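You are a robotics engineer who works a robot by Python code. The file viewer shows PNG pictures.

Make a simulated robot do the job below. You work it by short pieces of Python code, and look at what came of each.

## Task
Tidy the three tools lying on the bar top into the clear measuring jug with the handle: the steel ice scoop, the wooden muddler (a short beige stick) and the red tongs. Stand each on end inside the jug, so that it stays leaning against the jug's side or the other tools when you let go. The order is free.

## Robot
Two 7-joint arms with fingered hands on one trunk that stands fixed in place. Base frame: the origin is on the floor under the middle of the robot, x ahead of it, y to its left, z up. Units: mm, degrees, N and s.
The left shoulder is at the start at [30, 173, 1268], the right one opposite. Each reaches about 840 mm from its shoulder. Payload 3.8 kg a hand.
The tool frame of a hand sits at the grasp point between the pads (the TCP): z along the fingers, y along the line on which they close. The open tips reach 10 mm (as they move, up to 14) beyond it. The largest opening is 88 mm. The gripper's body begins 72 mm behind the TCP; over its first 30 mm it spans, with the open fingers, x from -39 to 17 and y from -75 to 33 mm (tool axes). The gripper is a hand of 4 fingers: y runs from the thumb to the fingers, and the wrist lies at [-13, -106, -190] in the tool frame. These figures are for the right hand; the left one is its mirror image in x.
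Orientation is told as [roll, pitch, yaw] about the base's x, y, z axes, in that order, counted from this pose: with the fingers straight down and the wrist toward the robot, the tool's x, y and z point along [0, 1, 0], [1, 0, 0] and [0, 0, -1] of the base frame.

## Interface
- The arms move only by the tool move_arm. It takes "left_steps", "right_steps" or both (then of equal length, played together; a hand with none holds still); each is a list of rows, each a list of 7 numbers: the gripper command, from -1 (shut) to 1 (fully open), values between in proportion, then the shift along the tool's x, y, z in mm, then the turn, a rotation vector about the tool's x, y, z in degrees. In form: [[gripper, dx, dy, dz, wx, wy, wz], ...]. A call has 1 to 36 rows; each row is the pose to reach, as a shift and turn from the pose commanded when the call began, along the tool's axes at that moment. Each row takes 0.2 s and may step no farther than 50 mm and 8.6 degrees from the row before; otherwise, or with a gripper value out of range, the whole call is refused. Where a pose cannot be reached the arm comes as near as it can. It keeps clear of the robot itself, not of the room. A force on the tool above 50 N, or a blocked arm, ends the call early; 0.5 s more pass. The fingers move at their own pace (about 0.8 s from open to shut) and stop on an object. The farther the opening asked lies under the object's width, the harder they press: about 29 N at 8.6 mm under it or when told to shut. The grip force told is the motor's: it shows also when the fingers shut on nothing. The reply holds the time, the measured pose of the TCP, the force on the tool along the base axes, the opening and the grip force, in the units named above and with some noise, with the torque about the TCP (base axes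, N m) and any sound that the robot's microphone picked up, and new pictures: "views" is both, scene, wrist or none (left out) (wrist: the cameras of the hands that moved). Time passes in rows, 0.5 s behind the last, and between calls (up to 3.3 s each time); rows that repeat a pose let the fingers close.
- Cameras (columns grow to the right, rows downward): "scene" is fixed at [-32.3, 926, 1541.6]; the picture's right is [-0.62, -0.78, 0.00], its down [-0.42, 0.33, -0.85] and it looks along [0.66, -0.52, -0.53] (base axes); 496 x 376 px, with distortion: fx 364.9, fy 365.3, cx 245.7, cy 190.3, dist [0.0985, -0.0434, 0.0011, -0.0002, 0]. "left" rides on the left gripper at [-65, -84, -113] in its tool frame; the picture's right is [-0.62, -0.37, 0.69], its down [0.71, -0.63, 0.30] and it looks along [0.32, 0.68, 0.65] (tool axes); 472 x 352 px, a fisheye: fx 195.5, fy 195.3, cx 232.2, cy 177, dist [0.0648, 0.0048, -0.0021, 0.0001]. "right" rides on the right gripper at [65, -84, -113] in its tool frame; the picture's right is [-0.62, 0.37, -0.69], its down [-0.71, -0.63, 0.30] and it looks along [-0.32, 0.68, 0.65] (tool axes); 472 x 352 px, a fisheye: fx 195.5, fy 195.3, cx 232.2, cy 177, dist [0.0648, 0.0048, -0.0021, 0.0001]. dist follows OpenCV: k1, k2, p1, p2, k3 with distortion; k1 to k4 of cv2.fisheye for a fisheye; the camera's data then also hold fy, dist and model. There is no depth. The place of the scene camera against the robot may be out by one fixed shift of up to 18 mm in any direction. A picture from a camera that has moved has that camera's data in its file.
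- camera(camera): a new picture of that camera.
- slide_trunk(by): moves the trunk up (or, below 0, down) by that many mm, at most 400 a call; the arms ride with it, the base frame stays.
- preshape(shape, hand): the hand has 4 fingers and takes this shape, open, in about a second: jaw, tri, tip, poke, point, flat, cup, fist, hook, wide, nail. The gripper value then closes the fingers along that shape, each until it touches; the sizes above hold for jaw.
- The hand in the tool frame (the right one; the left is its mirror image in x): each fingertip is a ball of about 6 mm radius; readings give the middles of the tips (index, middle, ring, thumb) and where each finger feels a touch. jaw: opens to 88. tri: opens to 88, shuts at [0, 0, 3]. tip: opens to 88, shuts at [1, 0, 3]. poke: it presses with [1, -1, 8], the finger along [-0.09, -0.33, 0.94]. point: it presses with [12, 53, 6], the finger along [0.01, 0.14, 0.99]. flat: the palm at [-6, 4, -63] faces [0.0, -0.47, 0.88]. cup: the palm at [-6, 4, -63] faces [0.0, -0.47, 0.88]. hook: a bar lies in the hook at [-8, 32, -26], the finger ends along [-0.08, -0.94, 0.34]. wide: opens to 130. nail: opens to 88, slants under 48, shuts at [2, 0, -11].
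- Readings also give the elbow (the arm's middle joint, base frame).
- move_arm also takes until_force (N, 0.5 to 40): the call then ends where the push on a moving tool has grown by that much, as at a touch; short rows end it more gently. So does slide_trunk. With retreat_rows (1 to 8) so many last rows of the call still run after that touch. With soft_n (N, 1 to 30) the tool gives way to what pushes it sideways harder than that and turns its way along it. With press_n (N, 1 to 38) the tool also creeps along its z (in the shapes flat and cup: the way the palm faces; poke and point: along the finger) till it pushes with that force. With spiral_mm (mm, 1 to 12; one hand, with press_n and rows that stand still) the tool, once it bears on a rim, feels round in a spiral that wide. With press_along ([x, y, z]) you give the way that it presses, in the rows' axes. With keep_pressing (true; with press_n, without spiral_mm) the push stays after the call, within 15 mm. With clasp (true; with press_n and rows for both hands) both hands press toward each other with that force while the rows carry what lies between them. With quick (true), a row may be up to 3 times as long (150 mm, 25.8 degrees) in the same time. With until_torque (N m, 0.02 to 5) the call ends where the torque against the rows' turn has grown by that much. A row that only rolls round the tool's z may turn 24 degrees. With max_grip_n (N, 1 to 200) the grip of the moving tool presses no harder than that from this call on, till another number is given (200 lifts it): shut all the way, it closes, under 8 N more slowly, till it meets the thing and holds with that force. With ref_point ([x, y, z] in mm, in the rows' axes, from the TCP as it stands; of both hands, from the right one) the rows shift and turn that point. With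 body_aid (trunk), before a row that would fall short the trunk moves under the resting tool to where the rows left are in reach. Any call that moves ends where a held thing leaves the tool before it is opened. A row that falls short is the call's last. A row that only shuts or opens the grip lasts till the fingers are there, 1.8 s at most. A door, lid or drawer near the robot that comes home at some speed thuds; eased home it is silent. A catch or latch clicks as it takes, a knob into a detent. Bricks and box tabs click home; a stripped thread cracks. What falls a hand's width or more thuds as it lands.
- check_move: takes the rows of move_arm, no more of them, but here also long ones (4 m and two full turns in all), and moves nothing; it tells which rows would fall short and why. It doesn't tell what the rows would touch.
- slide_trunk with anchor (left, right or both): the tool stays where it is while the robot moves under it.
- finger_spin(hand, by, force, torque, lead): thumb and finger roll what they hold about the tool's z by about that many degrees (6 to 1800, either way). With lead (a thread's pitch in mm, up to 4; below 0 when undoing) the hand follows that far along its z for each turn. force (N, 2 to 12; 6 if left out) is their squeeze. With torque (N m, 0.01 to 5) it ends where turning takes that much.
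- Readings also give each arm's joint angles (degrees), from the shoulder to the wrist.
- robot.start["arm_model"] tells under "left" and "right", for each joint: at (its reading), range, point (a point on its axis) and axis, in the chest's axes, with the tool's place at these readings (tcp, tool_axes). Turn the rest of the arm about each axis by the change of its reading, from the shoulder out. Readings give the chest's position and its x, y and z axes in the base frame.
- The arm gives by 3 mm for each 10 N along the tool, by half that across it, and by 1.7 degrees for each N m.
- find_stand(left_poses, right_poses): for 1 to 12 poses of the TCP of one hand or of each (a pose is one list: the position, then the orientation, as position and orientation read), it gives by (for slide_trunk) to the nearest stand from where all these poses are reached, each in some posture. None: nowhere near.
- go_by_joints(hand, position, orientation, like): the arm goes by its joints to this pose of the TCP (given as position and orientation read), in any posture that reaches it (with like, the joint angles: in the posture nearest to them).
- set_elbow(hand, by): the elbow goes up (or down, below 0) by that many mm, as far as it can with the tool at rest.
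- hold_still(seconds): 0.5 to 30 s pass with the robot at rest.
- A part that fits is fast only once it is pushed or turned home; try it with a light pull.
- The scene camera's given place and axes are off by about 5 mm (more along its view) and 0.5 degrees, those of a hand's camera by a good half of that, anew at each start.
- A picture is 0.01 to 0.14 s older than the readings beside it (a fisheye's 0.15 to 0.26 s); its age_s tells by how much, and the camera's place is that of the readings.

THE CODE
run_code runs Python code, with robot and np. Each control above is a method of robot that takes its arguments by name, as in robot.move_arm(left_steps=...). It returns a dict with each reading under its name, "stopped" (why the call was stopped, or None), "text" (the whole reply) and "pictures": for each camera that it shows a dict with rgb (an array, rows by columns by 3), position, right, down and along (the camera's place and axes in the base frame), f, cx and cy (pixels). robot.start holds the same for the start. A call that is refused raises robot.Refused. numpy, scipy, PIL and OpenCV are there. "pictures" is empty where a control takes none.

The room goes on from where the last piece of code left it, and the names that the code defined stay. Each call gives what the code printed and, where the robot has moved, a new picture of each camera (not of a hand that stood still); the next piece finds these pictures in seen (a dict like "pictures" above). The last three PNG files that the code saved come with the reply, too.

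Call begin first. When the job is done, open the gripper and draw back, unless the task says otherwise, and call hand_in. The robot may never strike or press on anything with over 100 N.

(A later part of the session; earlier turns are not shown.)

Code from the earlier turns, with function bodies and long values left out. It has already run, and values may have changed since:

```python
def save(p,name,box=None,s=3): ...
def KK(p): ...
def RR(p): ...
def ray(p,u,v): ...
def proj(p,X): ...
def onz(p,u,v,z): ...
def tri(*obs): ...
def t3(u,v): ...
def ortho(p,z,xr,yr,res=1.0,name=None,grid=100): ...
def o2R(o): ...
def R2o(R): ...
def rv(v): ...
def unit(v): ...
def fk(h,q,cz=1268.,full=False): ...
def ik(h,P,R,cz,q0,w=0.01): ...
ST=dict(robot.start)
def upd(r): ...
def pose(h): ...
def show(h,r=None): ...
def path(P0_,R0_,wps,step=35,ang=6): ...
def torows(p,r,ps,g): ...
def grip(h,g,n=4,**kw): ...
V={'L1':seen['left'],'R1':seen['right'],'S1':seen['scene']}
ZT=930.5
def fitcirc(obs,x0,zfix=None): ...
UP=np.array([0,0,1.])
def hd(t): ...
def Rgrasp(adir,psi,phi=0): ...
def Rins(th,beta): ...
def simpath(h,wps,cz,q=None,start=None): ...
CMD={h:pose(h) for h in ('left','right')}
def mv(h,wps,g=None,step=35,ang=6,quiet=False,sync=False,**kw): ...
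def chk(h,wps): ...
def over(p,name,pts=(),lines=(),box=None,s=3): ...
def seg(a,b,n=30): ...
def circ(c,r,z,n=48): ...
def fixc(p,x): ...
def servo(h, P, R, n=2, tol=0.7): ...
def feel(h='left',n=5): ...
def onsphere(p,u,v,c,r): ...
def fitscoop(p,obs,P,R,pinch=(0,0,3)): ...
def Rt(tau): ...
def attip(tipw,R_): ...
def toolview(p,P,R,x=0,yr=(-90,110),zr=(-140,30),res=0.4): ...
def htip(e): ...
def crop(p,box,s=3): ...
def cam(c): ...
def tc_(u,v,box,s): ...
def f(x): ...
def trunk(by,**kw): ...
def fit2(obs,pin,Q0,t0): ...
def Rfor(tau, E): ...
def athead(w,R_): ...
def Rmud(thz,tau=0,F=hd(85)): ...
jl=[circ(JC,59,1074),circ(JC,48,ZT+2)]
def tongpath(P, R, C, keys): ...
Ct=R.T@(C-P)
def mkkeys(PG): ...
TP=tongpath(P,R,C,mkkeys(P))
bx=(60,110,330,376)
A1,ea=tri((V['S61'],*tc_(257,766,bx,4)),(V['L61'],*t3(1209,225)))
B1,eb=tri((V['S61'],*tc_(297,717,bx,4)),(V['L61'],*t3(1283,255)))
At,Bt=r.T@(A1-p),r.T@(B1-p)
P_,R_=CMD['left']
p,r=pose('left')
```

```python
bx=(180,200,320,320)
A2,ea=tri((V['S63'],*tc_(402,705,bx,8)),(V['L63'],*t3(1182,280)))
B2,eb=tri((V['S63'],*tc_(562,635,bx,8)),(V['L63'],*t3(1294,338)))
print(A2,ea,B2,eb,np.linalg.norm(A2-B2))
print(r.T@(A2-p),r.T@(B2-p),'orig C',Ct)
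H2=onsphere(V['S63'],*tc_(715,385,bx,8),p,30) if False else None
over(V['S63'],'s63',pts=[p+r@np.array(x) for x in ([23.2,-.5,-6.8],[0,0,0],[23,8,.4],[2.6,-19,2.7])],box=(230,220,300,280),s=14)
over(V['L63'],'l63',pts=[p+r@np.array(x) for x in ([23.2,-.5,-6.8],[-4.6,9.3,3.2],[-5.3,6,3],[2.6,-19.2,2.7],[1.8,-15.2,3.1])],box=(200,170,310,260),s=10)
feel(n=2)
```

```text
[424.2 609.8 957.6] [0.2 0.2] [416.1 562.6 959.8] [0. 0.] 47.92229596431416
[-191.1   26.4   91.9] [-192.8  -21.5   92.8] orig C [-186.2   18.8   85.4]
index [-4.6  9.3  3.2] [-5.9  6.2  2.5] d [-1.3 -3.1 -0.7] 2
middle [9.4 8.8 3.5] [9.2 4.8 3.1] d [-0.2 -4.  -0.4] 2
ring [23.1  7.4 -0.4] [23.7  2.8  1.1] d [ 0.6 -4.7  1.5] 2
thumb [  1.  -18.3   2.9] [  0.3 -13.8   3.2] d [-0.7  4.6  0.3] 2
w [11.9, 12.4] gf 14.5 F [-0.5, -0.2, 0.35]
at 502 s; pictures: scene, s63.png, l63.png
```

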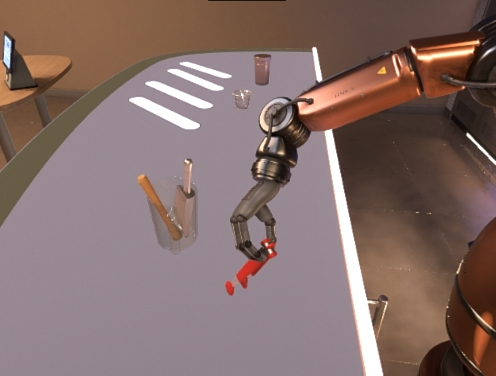

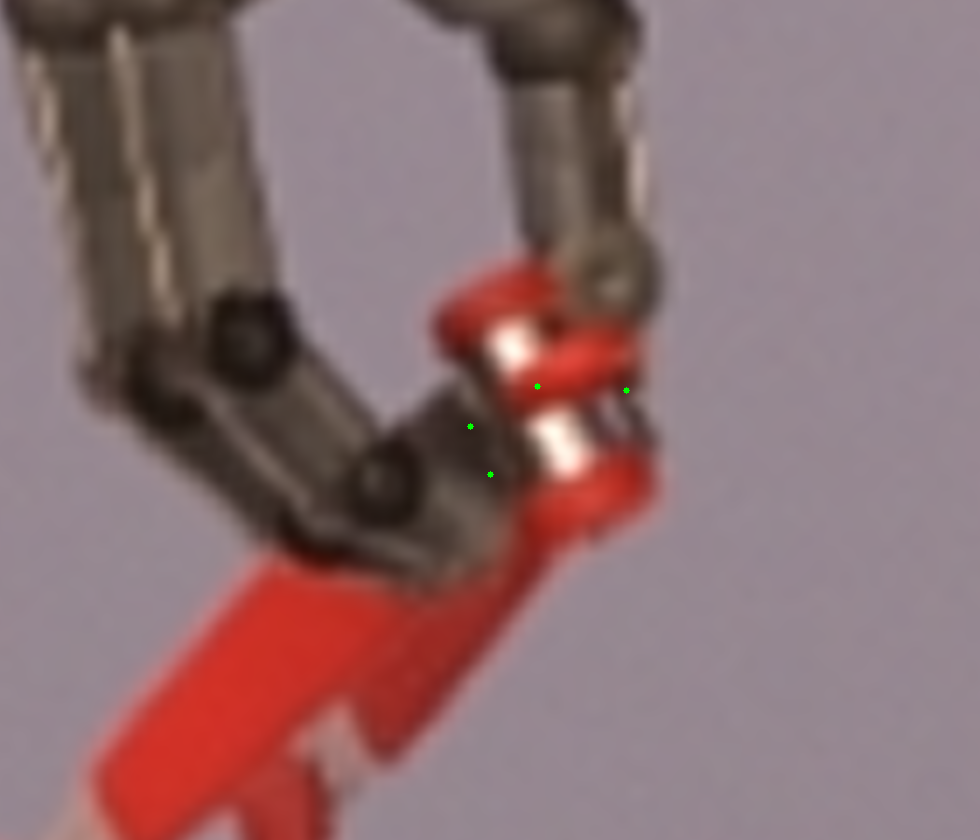

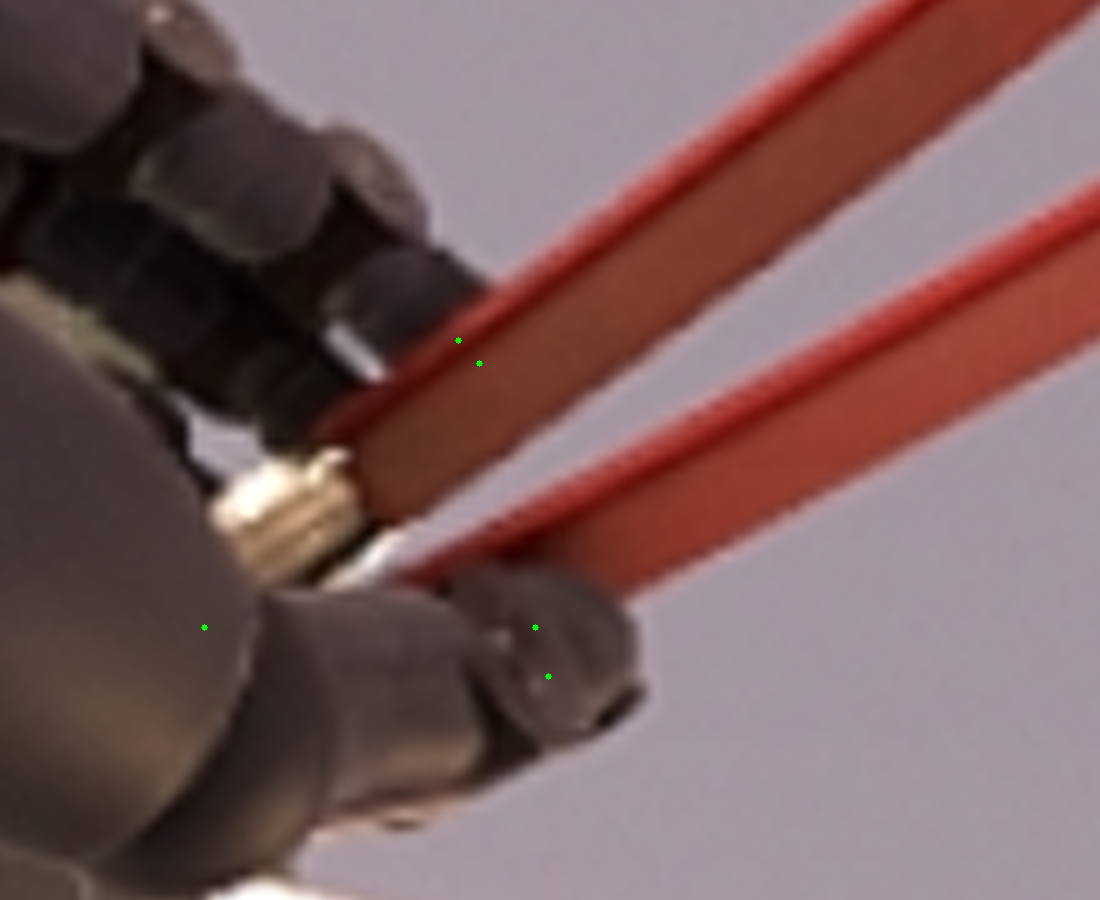

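```python
feel(n=2)
TP2=[(a+[0,0,12],b) for a,b in TP]
mv('left',TP2[12:16],step=8,ang=2.5)
feel(n=3)
V['L64']=cam('left');V['S64']=cam('scene')
p,r=pose('left')
Ac,Bc=np.array([-191.1,26.4,91.9]),np.array([-192.8,-21.5,92.8])
over(V['L64'],'l64',pts=[p+r@Ac,p+r@Bc],s=3)
over(V['S64'],'s64',pts=[p+r@Ac,p+r@Bc],box=(180,150,340,310),s=6)
```

```text
index [-4.5 10.3  2.5] [-5.   6.3  3. ] d [-0.5 -4.   0.5] 2
middle [9.6 8.4 3.2] [8.9 4.3 3.1] d [-0.8 -4.1 -0.2] 2
ring [23.4  6.9 -0.2] [23.3  3.  -0. ] d [-0.1 -3.9  0.2] 2
thumb [ -0.5 -17.3   1.7] [  0.3 -13.1   1.6] d [ 0.8  4.2 -0.1] 2
w [11.6, 11.6] gf 15.9 F [-0.1, -0.15, -0.4]
left P [ 368.8  590.5 1164.9] o [47.3  5.4 35.5] F [-0.2  0.3 -1.2] T [0.05, 0.02, -0.01] w 11.4 gf 11.3 
   q [ 21.2  13.9 -10.8 103.  -88.5  47.8  43. ] elb [ 129.8  319.7 1460.4] cz 1190.8 stopped None
   left_touch [[-6.1, 7.3, 3.3], [9.0, 5.0, 4.1], [21.9, 3.8, 1.4], [0.8, -15.2, 2.3]]
index [-4.6 10.5  2.8] [-5.8  6.9  3.2] d [-1.2 -3.6  0.4] 3
middle [8.8 8.4 3.4] [9.4 5.4 4.1] d [ 0.6 -3.   0.7] 3
ring [23.1  7.3  0.5] [21.9  3.2  0.4] d [-1.2 -4.1 -0.1] 3
thumb [  0.7 -18.4   3. ] [  0.9 -14.8   3.2] d [0.2 3.6 0.2] 3
w [11.4, 11.5, 11.5] gf 11.4 F [0.03, -0.13, -1.3]
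at 509 s; pictures: scene, left, l64.png, s64.png
```

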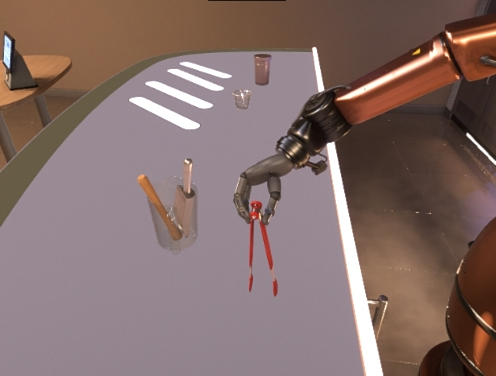

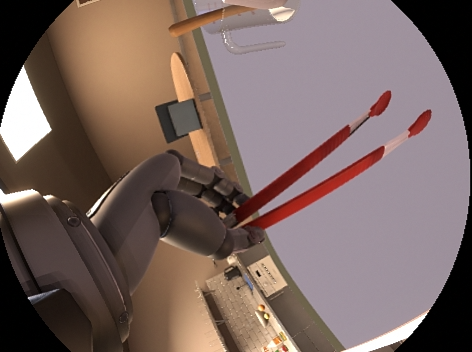

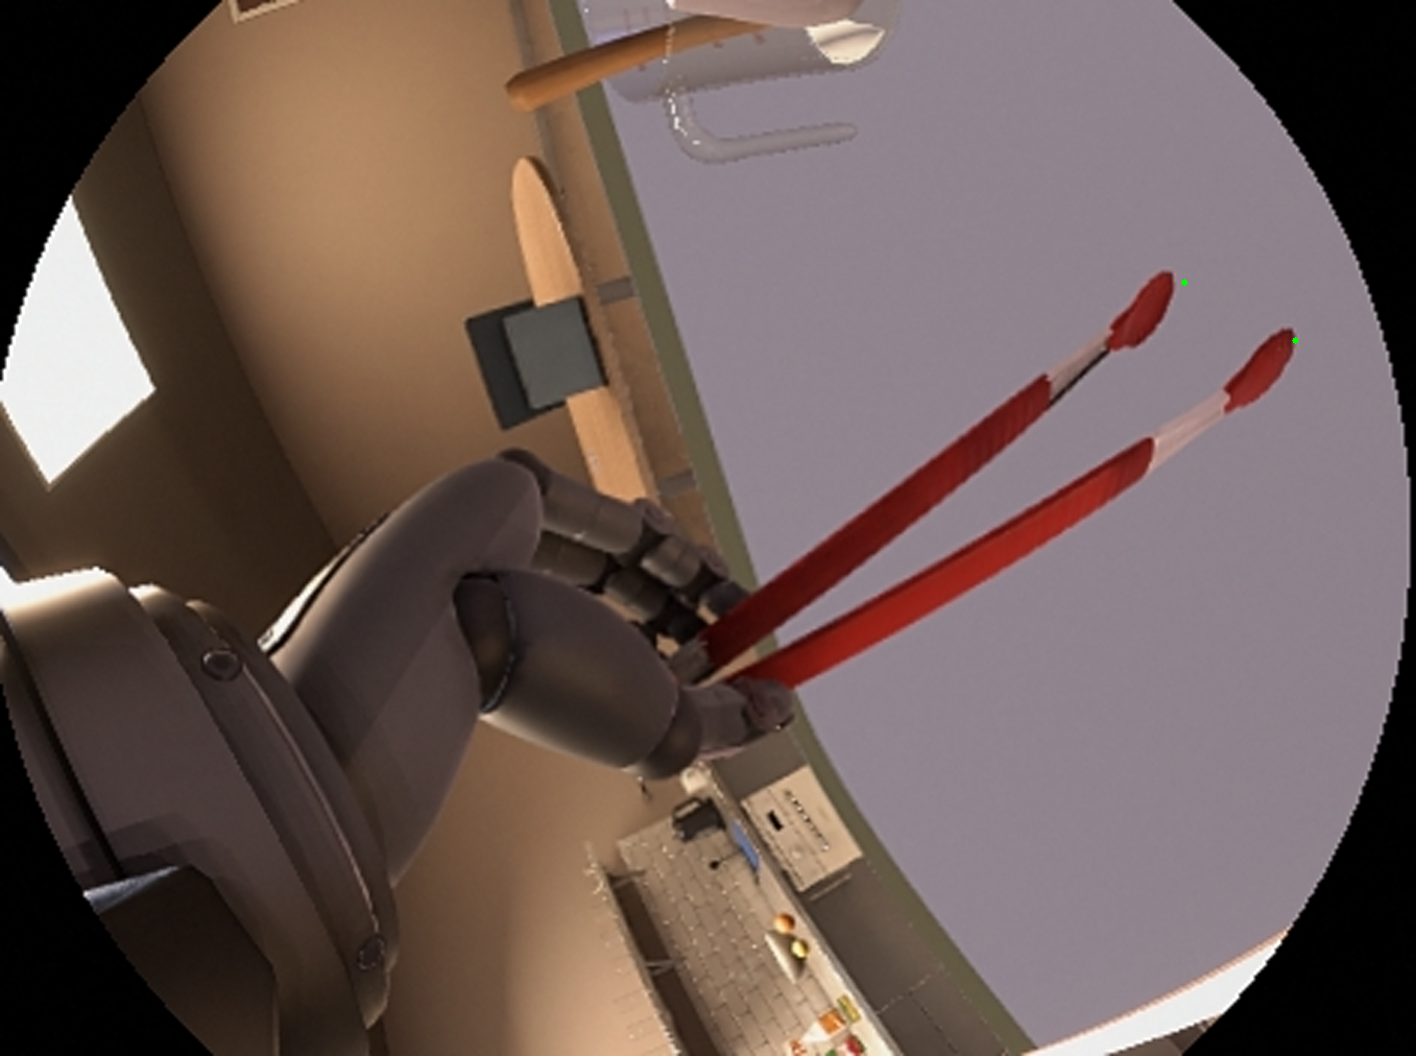

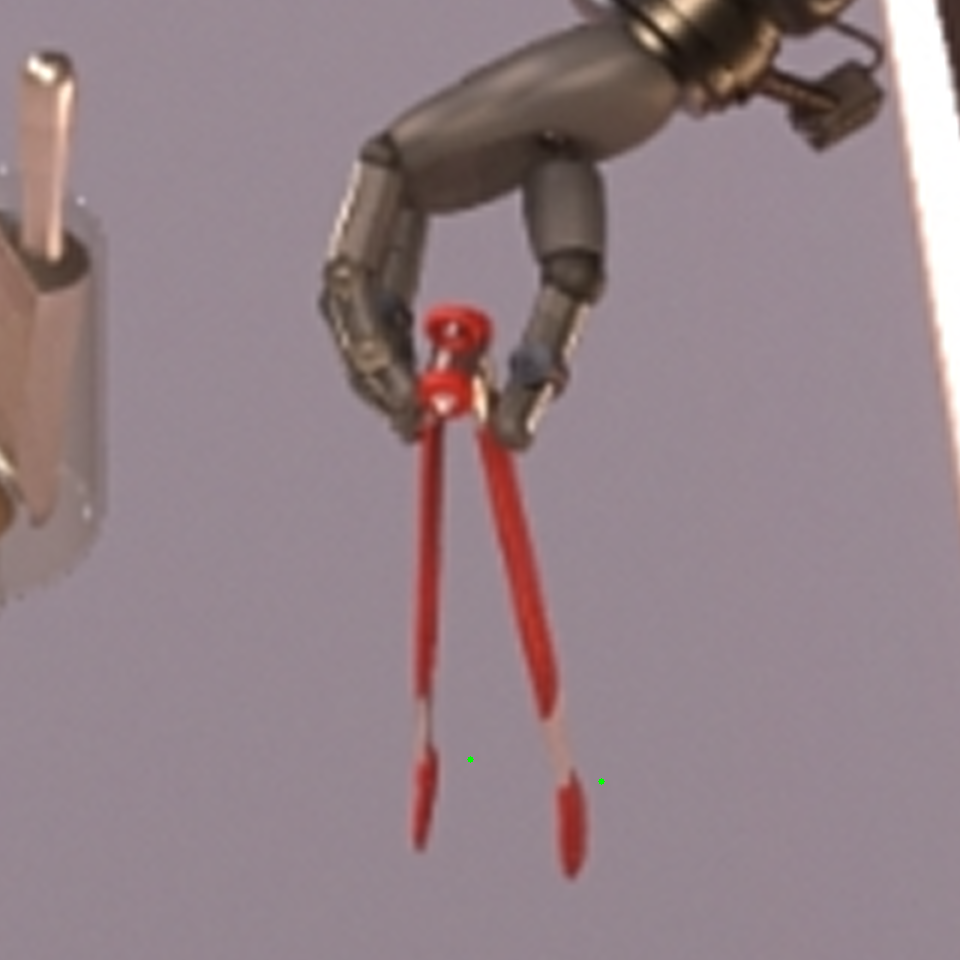

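```python
bx=(180,150,340,310)
A3,ea=tri((V['S64'],*tc_(420,850,bx,6)),(V['L64'],*t3(1170,272)))
B3,eb=tri((V['S64'],*tc_(572,878,bx,6)),(V['L64'],*t3(1291,329)))
print(A3,ea,B3,eb,np.linalg.norm(A3-B3))
At,Bt=r.T@(A3-p),r.T@(B3-p);print(At,Bt)
M=(At+Bt)/2;print('mid',M,np.degrees(np.arctan2(M[2],-M[0])),np.linalg.norm(M))
d=p-(A3+B3)/2;print('heading',np.degrees(np.arctan2(d[1],d[0])),'elev',np.degrees(np.arcsin(d[2]/np.linalg.norm(d))))
feel(n=4)
V['L65']=cam('left');V['S65']=cam('scene')
over(V['L65'],'l65',pts=[A3,B3],s=3)
over(V['S65'],'s65',pts=[p+r@np.array(x) for x in ([23.2,-.5,-6.8],[-5.8,6.9,3.2],[21.9,3.2,.4],[.9,-14.8,3.2])],box=(225,185,290,240),s=14)
```

```text
[420.5 562.5 921. ] [2.8 2.8] [374.4 527.3 921.3] [1.4 1.4] 57.947401339719114
[-212.3   48.7  124.3] [-217.4   -8.9  126.4]
mid [-214.8   19.9  125.3] 30.262618225279777 249.5131593163076
heading 122.27619232016286 elev 77.48305632609362
index [-4.6 10.5  2.8] [-5.6  6.9  3.1] d [-1.  -3.6  0.3] 4
middle [8.8 8.4 3.4] [9.  5.1 4.1] d [ 0.2 -3.3  0.7] 4
ring [23.1  7.3  0.5] [22.4  3.2 -0.3] d [-0.8 -4.1 -0.8] 4
thumb [  0.7 -18.4   3. ] [  1.  -15.1   3. ] d [0.3 3.3 0. ] 4
w [11.5, 11.5, 11.5, 11.5] gf 11.2 F [0.3, -0.4, -0.78]
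at 511 s; pictures: scene, l65.png, s65.png
```

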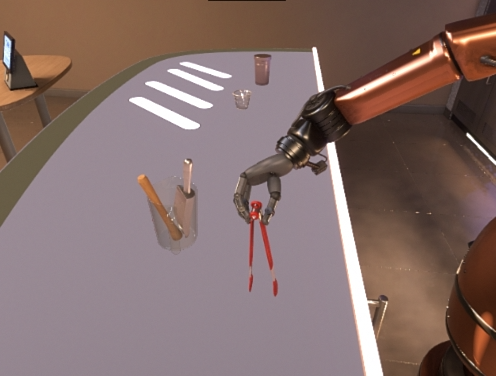

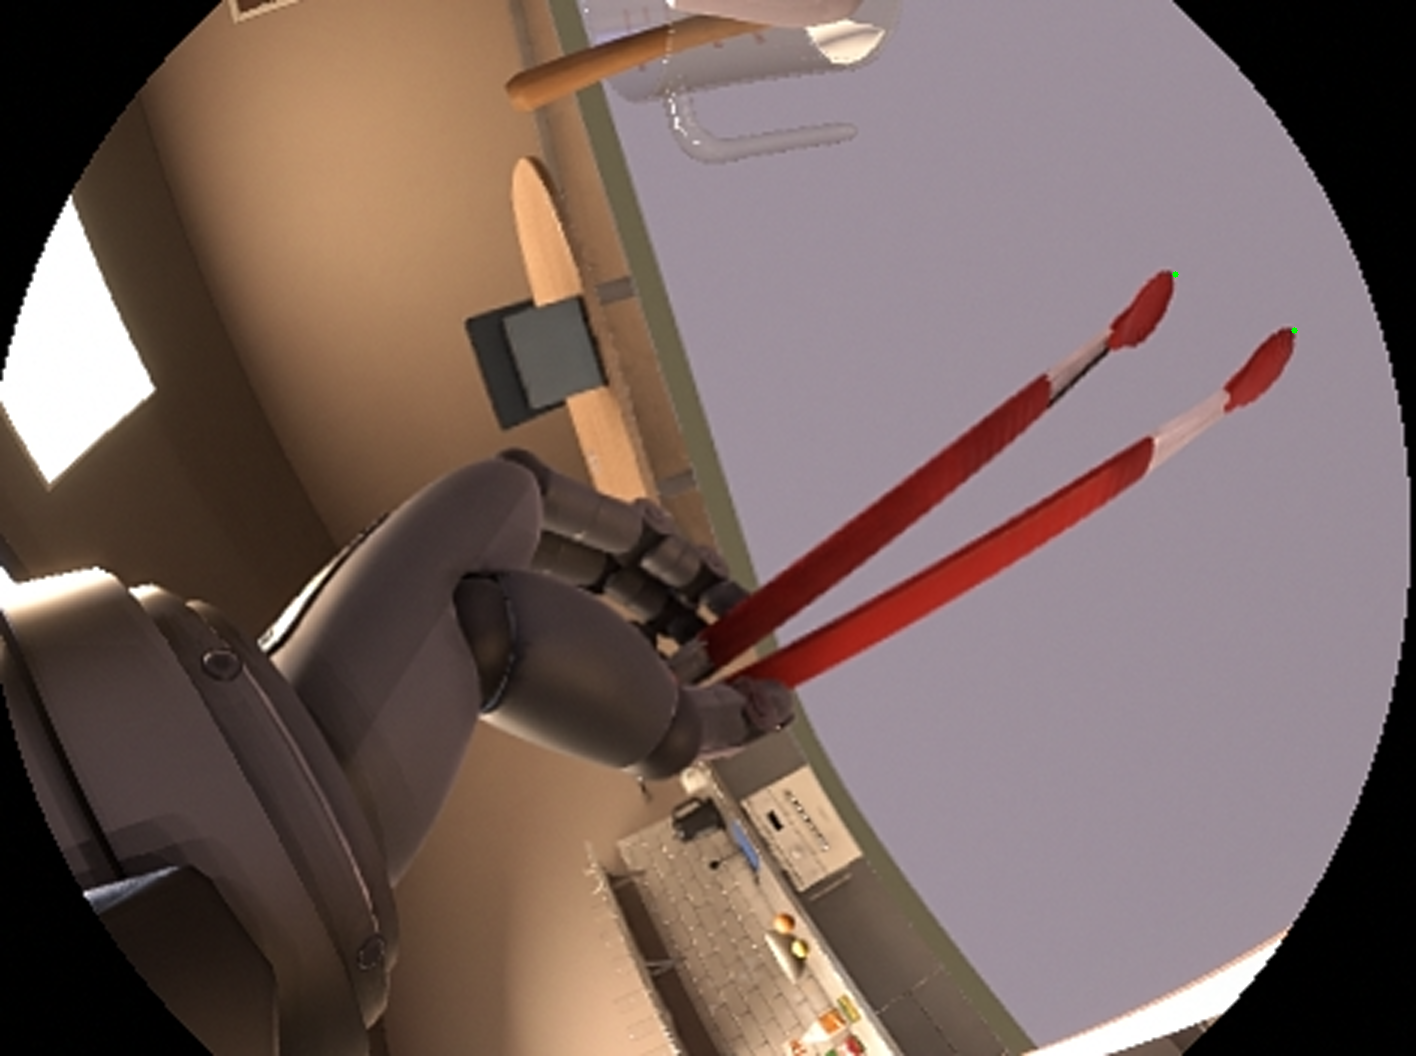

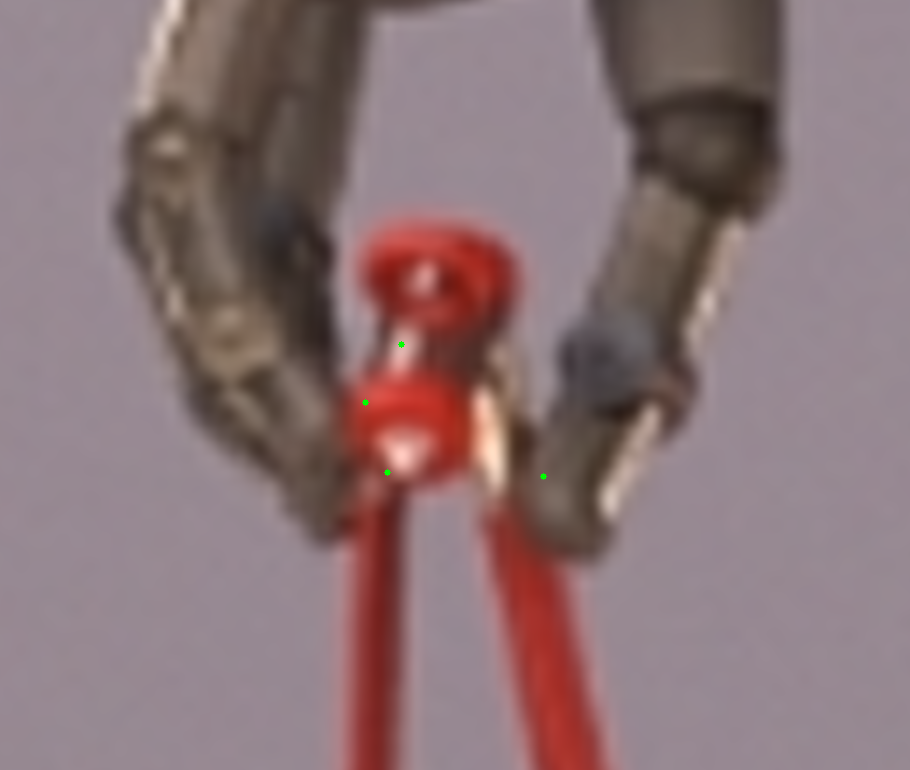

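```python
def tip_l(pic,u,v,L=236):
    o,d=ray(pic,*t3(u,v));p,r=pose('left');d=unit(d);w=o-p;b=w@d;t=-b+np.sqrt(b*b-(w@w-L*L));return r.T@(o+t*d-p)
At=tip_l(V['L65'],1170,272);Bt=tip_l(V['L65'],1291,329);print(At,Bt,np.linalg.norm(At-Bt))
p,r=pose('left');print(p+r@At,p+r@Bt)
Ht=np.array([22,-4,-9.])
def Rtong(At,Bt,th=79,lean=0):
    e1=unit(Ht-(At+Bt)/2);e2=At-Bt;e2=unit(e2-e1*(e2@e1));T=np.array([e1,e2,np.cross(e1,e2)]).T
    f1=UP;f2=hd(th-90);F=np.array([f1,f2,np.cross(f1,f2)]).T
    return rv(hd(th-90)*lean)@F@T.T   # lean>0: top leans toward th+180
RT=Rtong(At,Bt);print(R2o(RT),RT@((At+Bt)/2),RT[:,2])
print(Rtong(At,Bt,79,5)@((At+Bt)/2))
Mt=(At+Bt)/2
P1=np.array([470,595,ZT+12])-RT@Mt;print(P1)
cz=ST['chest position'][2]
q=simpath('left',[(P1,RT)],cz)
JT=np.array([667,600,0.])+14*hd(79)
for cz2,zt in ((cz+165,1107),(cz-8,934)):
    simpath('left',[(np.array([JT[0],JT[1],zt])-RT@Mt,RT)],cz2,q,(P1+[0,0,cz2-cz],RT))
print(chk('left',[(P1,RT)]))
over(V['S65'],'s65',pts=[p+r@At,p+r@Bt],box=(180,150,340,310),s=6)
```

```text
[-203.8   44.3  110.5] [-207.7  -12.   111.3] 56.46158517515666
[420.6 557.2 936.9] [375.9 522.8 938.8]
[ 62.2   4.5 -12.1] [  -1.6    2.7 -234.3] [ 0.2  0.9 -0.5]
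[   2.3   22.7 -233.2]
[ 471.6  592.3 1176.8]
[ 471.6  592.3 1176.8] [ 62.2   4.5 -12.1] q [  37.6   14.3    1.1  106.  -158.4   20.3   68.8] err 0.0 elb [ 120.7  342.3 1452.6] wr [ 342.   454.3 1284.4] 430
[ 671.3  611.1 1341.3] [ 62.2   4.5 -12.1] q [ 28.6  50.2   6.7  44.8 -75.6  20.9 -18.7] err 0.0 elb [ 269.   352.9 1481.4] wr [ 541.6  473.1 1448.9] 600
[ 671.3  611.1 1168.3] [ 62.2   4.5 -12.1] q [ 28.6  50.2   6.7  44.8 -75.6  20.9 -18.7] err 0.0 elb [ 269.   352.9 1308.4] wr [ 541.6  473.1 1275.9] 600
every row is in reach
left fingertips at the last pose, as now bent (base frame): [[481.0, 590.0, 1170.0], [481.0, 597.0, 1182.0], [481.0, 600.0, 1197.0], [452.0, 599.0, 1178.0]]
at 511 s; pictures: scene, s65.png
```

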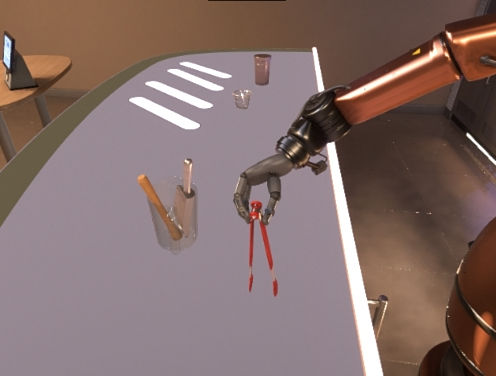

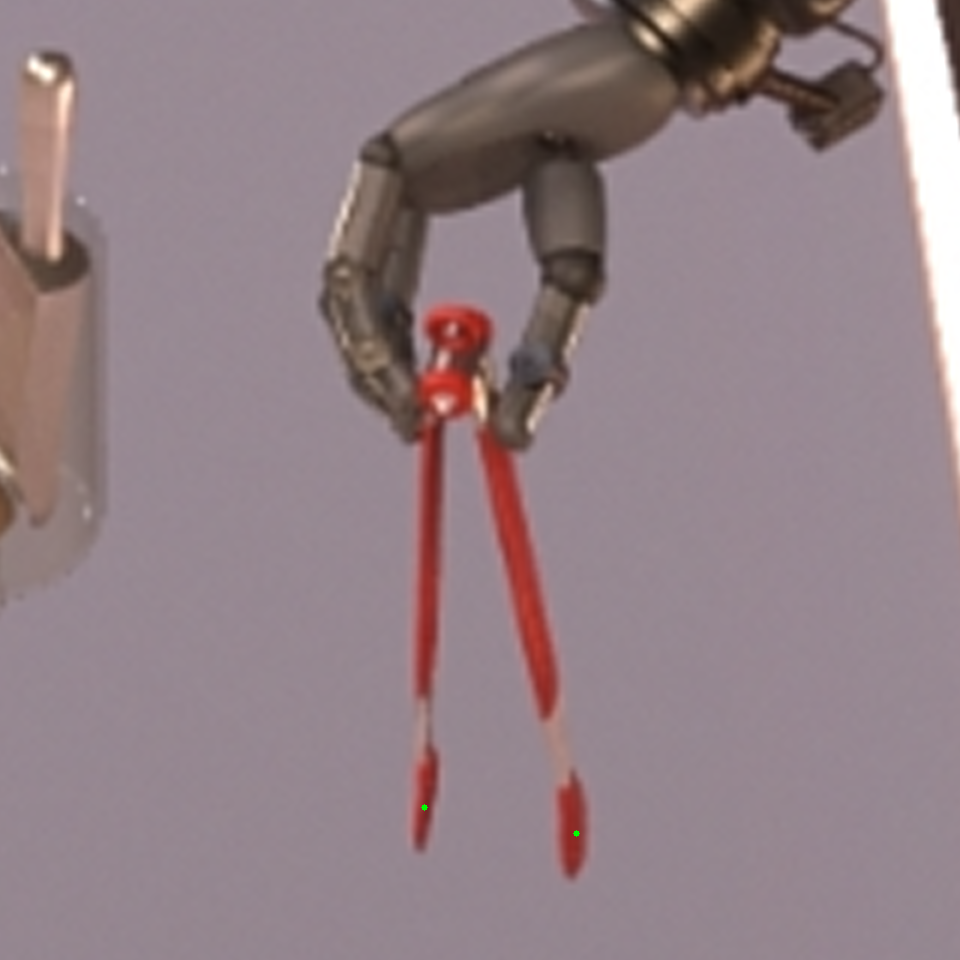

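```python
bx=(180,150,340,310)
A3,ea=tri((V['S65'],*tc_(425,798,bx,6)),(V['L65'],*t3(1146,308)))
B3,eb=tri((V['S65'],*tc_(572,828,bx,6)),(V['L65'],*t3(1262,368)))
Ac,Bc=r.T@(A3-p),r.T@(B3-p);print(A3,ea,B3,eb,Ac,Bc,np.linalg.norm(Ac-Bc),np.linalg.norm((Ac+Bc)/2))
RT=Rtong(Ac,Bc);print(R2o(RT))
P1=np.array([470,595,ZT+15+27])-RT@((Ac+Bc)/2);print(P1)
P0,R0=CMD['left']
mv('left',[(P0+[0,0,8],R0),(P1,RT)],step=8,ang=2.5,max_grip_n=11)
feel(n=3)
V['L66']=cam('left');V['S66']=cam('scene')
p,r=pose('left')
over(V['L66'],'l66',pts=[p+r@Ac,p+r@Bc],s=3)
over(V['S66'],'s66',pts=[p+r@Ac,p+r@Bc],box=(120,120,300,300),s=6)
```

```text
[410.7 566.2 956.2] [0.8 0.8] [368.  534.3 956. ] [0.8 0.8] [-181.    39.6  107.2] [-185.6  -13.4  110. ] 53.268189639181195 213.47188325167164
[ 60.2   4.1 -10.9]
[ 471.7  591.5 1185.9]
left P [ 470.5  590.9 1186. ] o [ 59.9   4.1 -10.9] F [ 0.4 -0.3 -1. ] T [0.01, -0.01, 0.03] w 11.9 gf 11.0 
   q [  33.5   13.2   -2.8  104.8 -151.1   17.1   64.8] elb [ 116.9  337.3 1457.8] cz 1190.8 stopped None
   left_touch [[-4.7, 7.3, 3.9], [8.3, 4.8, 4.5], [23.1, 3.0, 0.1], [0.7, -14.1, 4.0]]
index [-4.7 10.9  2.7] [-5.1  7.4  4.1] d [-0.4 -3.5  1.4] 3
middle [8.9 8.9 3.1] [7.9 5.  3.8] d [-1.  -3.9  0.7] 3
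ring [23.1  7.3  0.5] [23.2  2.8 -0.3] d [ 0.1 -4.5 -0.8] 3
thumb [  1.4 -18.1   2.7] [  1.2 -14.3   3. ] d [-0.2  3.8  0.3] 3
w [11.9, 11.9, 11.9] gf 10.8 F [-0.57, -0.03, -1.23]
at 517 s; pictures: scene, left, l66.png, s66.png
```

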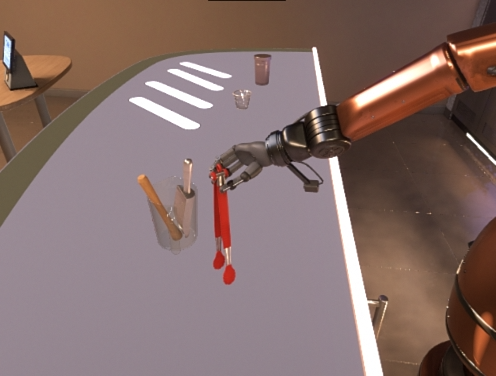

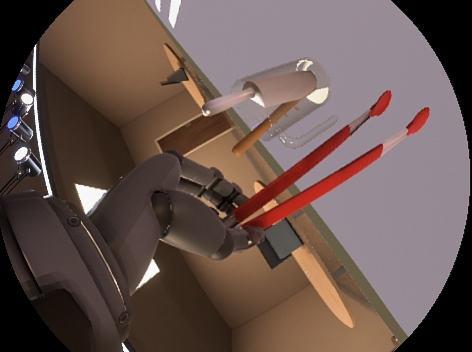

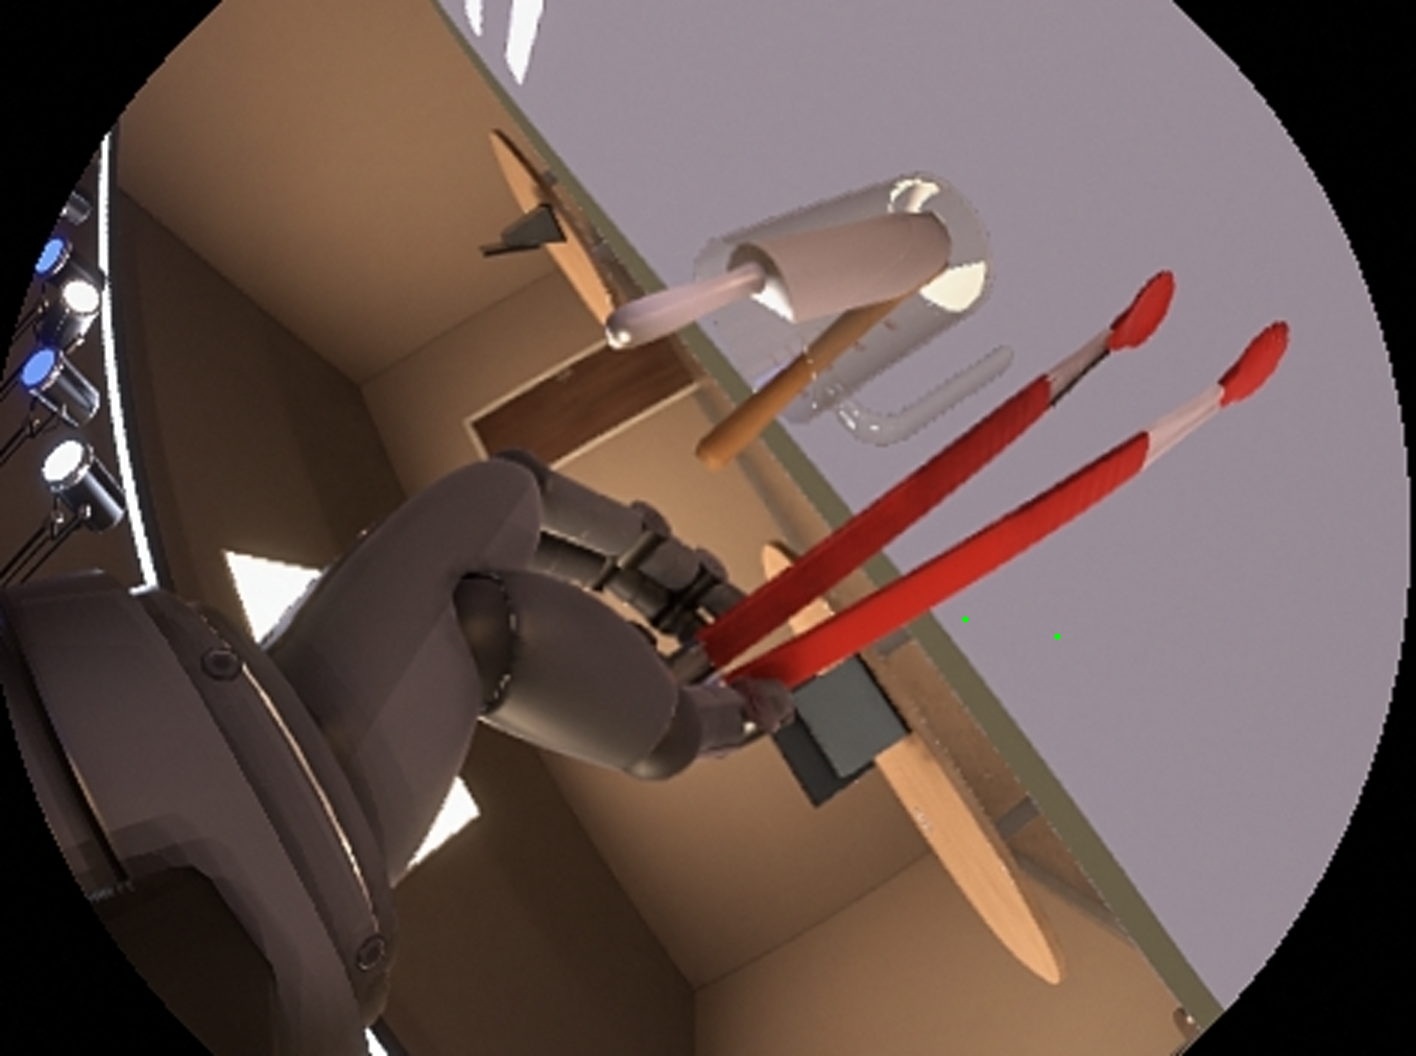

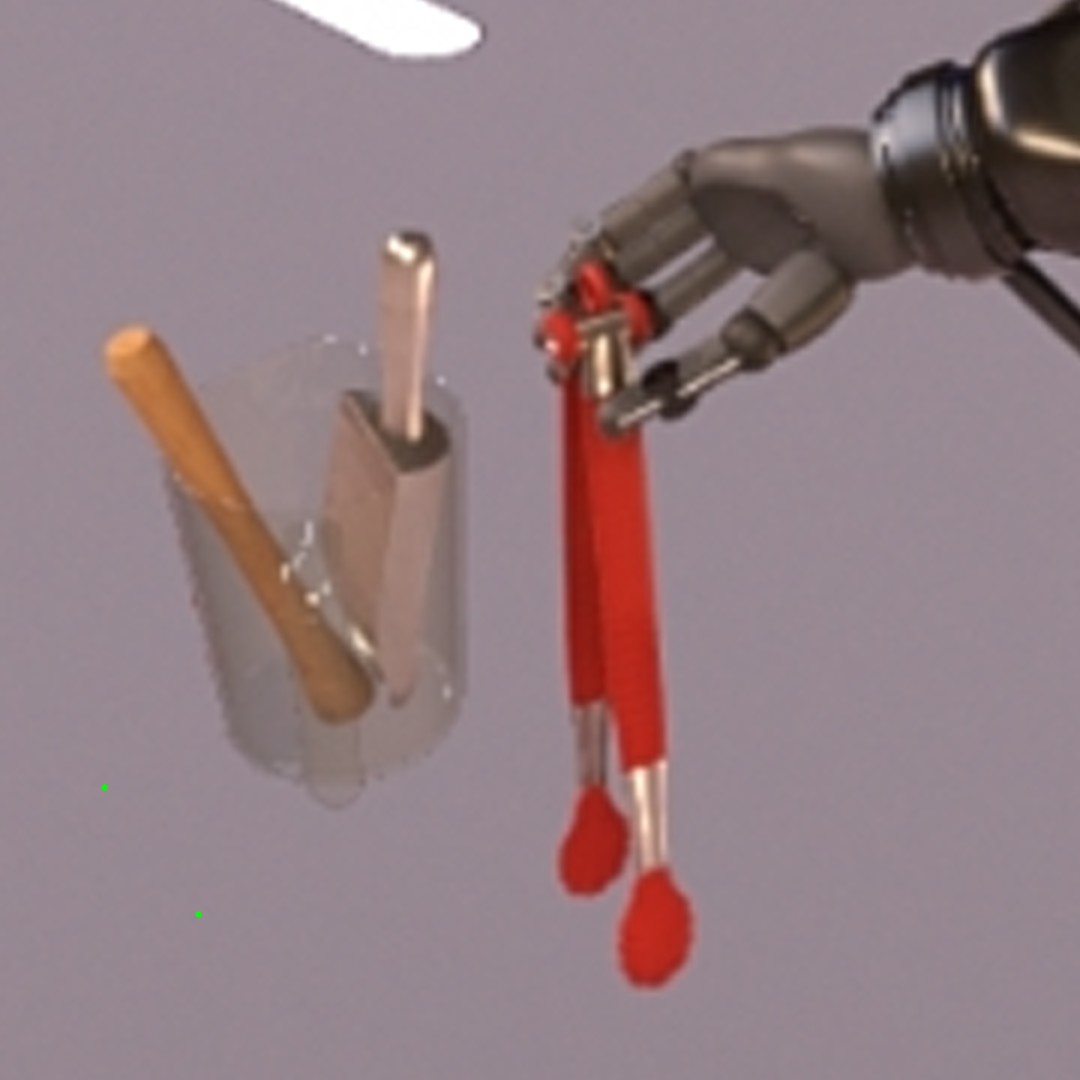

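```python
print(p,R2o(r),Ac,Bc,p+r@Ac,p+r@Bc)
print(ST['left_position'] if 'left_position' in ST else list(ST.keys()))
bx=(120,120,300,300)
A3,ea=tri((V['S66'],*tc_(593,842,bx,6)),(V['L66'],*t3(1146,308)))
B3,eb=tri((V['S66'],*tc_(655,930,bx,6)),(V['L66'],*t3(1256,363)))
print(A3,ea,B3,eb,r.T@(A3-p),r.T@(B3-p))
```

```text
[ 470.5  590.8 1185.9] [ 59.9   4.1 -10.9] [-181.    39.6  107.2] [-185.6  -13.4  110. ] [ 535.7  749.9 1058.4] [ 489.   743.2 1033.8]
[470.5, 590.8, 1185.9]
[495.6 589.2 971.6] [0.1 0.1] [445.3 597.4 971.2] [0.2 0.2] [-200.8  -62.8  -48.1] [-186.5 -106.4  -25.9]
at 517 s; pictures: none, as the robot has not moved
```

```python
R0=np.array([[0,1,0],[1,0,0],[0,0,-1.]])
import types
used={}
def names(co):
    s=set(co.co_names)
    for c in co.co_consts:
        if isinstance(c,types.CodeType): s|=names(c)
    return s
for k,f_ in list(globals().items()):
    if isinstance(f_,types.FunctionType) and f_.__globals__ is globals():
        for n in names(f_.__code__):
            if n in globals() and not callable(globals()[n]) and not isinstance(globals()[n],types.ModuleType): used.setdefault(n,[]).append(k)
print(used)
p,r=pose('left');print(p,R2o(r),R2o(CMD['left'][1]),CMD['left'][0])
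Ac,Bc=r.T@(A3-p),r.T@(B3-p);print(Ac,Bc,np.linalg.norm(Ac-Bc))
```

```text
{'R0': ['o2R', 'R2o'], 'AM': ['fk', 'ik'], 'ST': ['upd', 'pose', 'show', 'simpath', 'trunk'], 'CMD': ['chk', 'mv', 'servo', 'trunk', 'Rfor', 'Rmud'], 'G': ['chk', 'mv', 'grip'], 'robot': ['chk', 'mv', 'grip', 'cam', 'feel', 'trunk'], 'SX': ['cam'], 'CX': ['cam'], 'UP': ['Rgrasp', 'Rins', 'Rt', 'fit2', 'Rfor', 'Rmud', 'tongpath', 'Rtong'], 'SM': ['fitscoop', 'fit2'], 'E': ['Rt', 'fit2'], 'Rup': ['Rt'], 'TIPT': ['attip'], 'JC': ['fit2'], 'QT': ['Rfor'], 'HT': ['athead'], 'AT': ['Rmud'], 'ZT': ['tongpath'], 'Ht': ['Rtong']}
[ 470.5  590.8 1185.9] [ 59.9   4.1 -10.9] [ 60.2   4.1 -10.9] [ 471.7  591.5 1185.9]
[-181.8   40.2  109. ] [-186.   -10.6  109.8] 50.9990492399726
at 517 s; pictures: none, as the robot has not moved
```

```python
trunk(175,until_force=15)
Mc=(Ac+Bc)/2
RT=Rtong(Ac,Bc)
JT=np.array([667,600,0.])+14*hd(79)
zc=(CMD['left'][0]+CMD['left'][1]@Mc)[2];print('paddle z',zc)
def atpad(xy,z,R_=None):
    R_=RT if R_ is None else R_
    return (np.array([xy[0],xy[1],z])-R_@Mc,R_)
W1=atpad(JT+120*hd(169),zc);W2=atpad(JT,zc)
print(chk('left',[W1,W2]))
mv('left',[W1],step=10,ang=2)
feel(n=2)
V['L67']=cam('left');V['S67']=cam('scene')
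p,r=pose('left')
over(V['L67'],'l67',pts=[p+r@Ac,p+r@Bc],lines=jl if not callable(jl) else (),s=3)
over(V['S67'],'s67',pts=[p+r@Ac,p+r@Bc],box=(100,60,300,280),s=5)
```

```text
left P [ 471.2  590.  1360.9] o [ 59.9   4.1 -10.9] F [ 0.   0.1 -1.4] T [-0.01, 0.04, -0.04] w 12.6 gf 11.4 
   q [  33.2   13.1   -3.1  104.8 -150.9   17.1   64.7] elb [ 117.   333.4 1633.7] cz 1364.3 stopped None
   left_touch [[-5.9, 7.5, 2.6], [8.9, 5.5, 3.6], [22.4, 3.5, 1.1], [0.1, -13.7, 2.8]]
paddle z 1144.9510717818569
every row is in reach
left fingertips at the last pose, as now bent (base frame): [[680.0, 607.0, 1354.0], [681.0, 614.0, 1366.0], [680.0, 618.0, 1379.0], [653.0, 616.0, 1360.0]]
left P [ 552.4  633.8 1360.1] o [ 59.9   4.5 -12.4] F [-0.1  0.9 -0.7] T [0.01, 0.01, 0.01] w 12.5 gf 11.0 
   q [  22.1   28.6  -18.3   79.6 -133.8    4.4   53. ] elb [ 196.7  339.5 1588.6] cz 1364.3 stopped None
   left_touch [[-6.0, 6.6, 2.8], [8.0, 5.0, 4.2], [22.1, 3.3, 1.3], [0.3, -13.5, 2.6]]
index [-4.9 11.1  3.2] [-6.   7.2  2.6] d [-1.1 -3.9 -0.6] 2
middle [8.9 8.9 3.1] [7.8 5.2 3.5] d [-1.2 -3.7  0.4] 2
ring [21.8  7.2 -0.2] [22.3  3.2  0.6] d [ 0.5 -4.   0.8] 2
thumb [ -0.2 -18.1   2.7] [  0.2 -14.6   2.5] d [ 0.4  3.6 -0.2] 2
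w [12.5, 12.5] gf 10.9 F [-0.15, 0.35, -1.05]
at 532 s; pictures: scene, right, left, l67.png, s67.png
```

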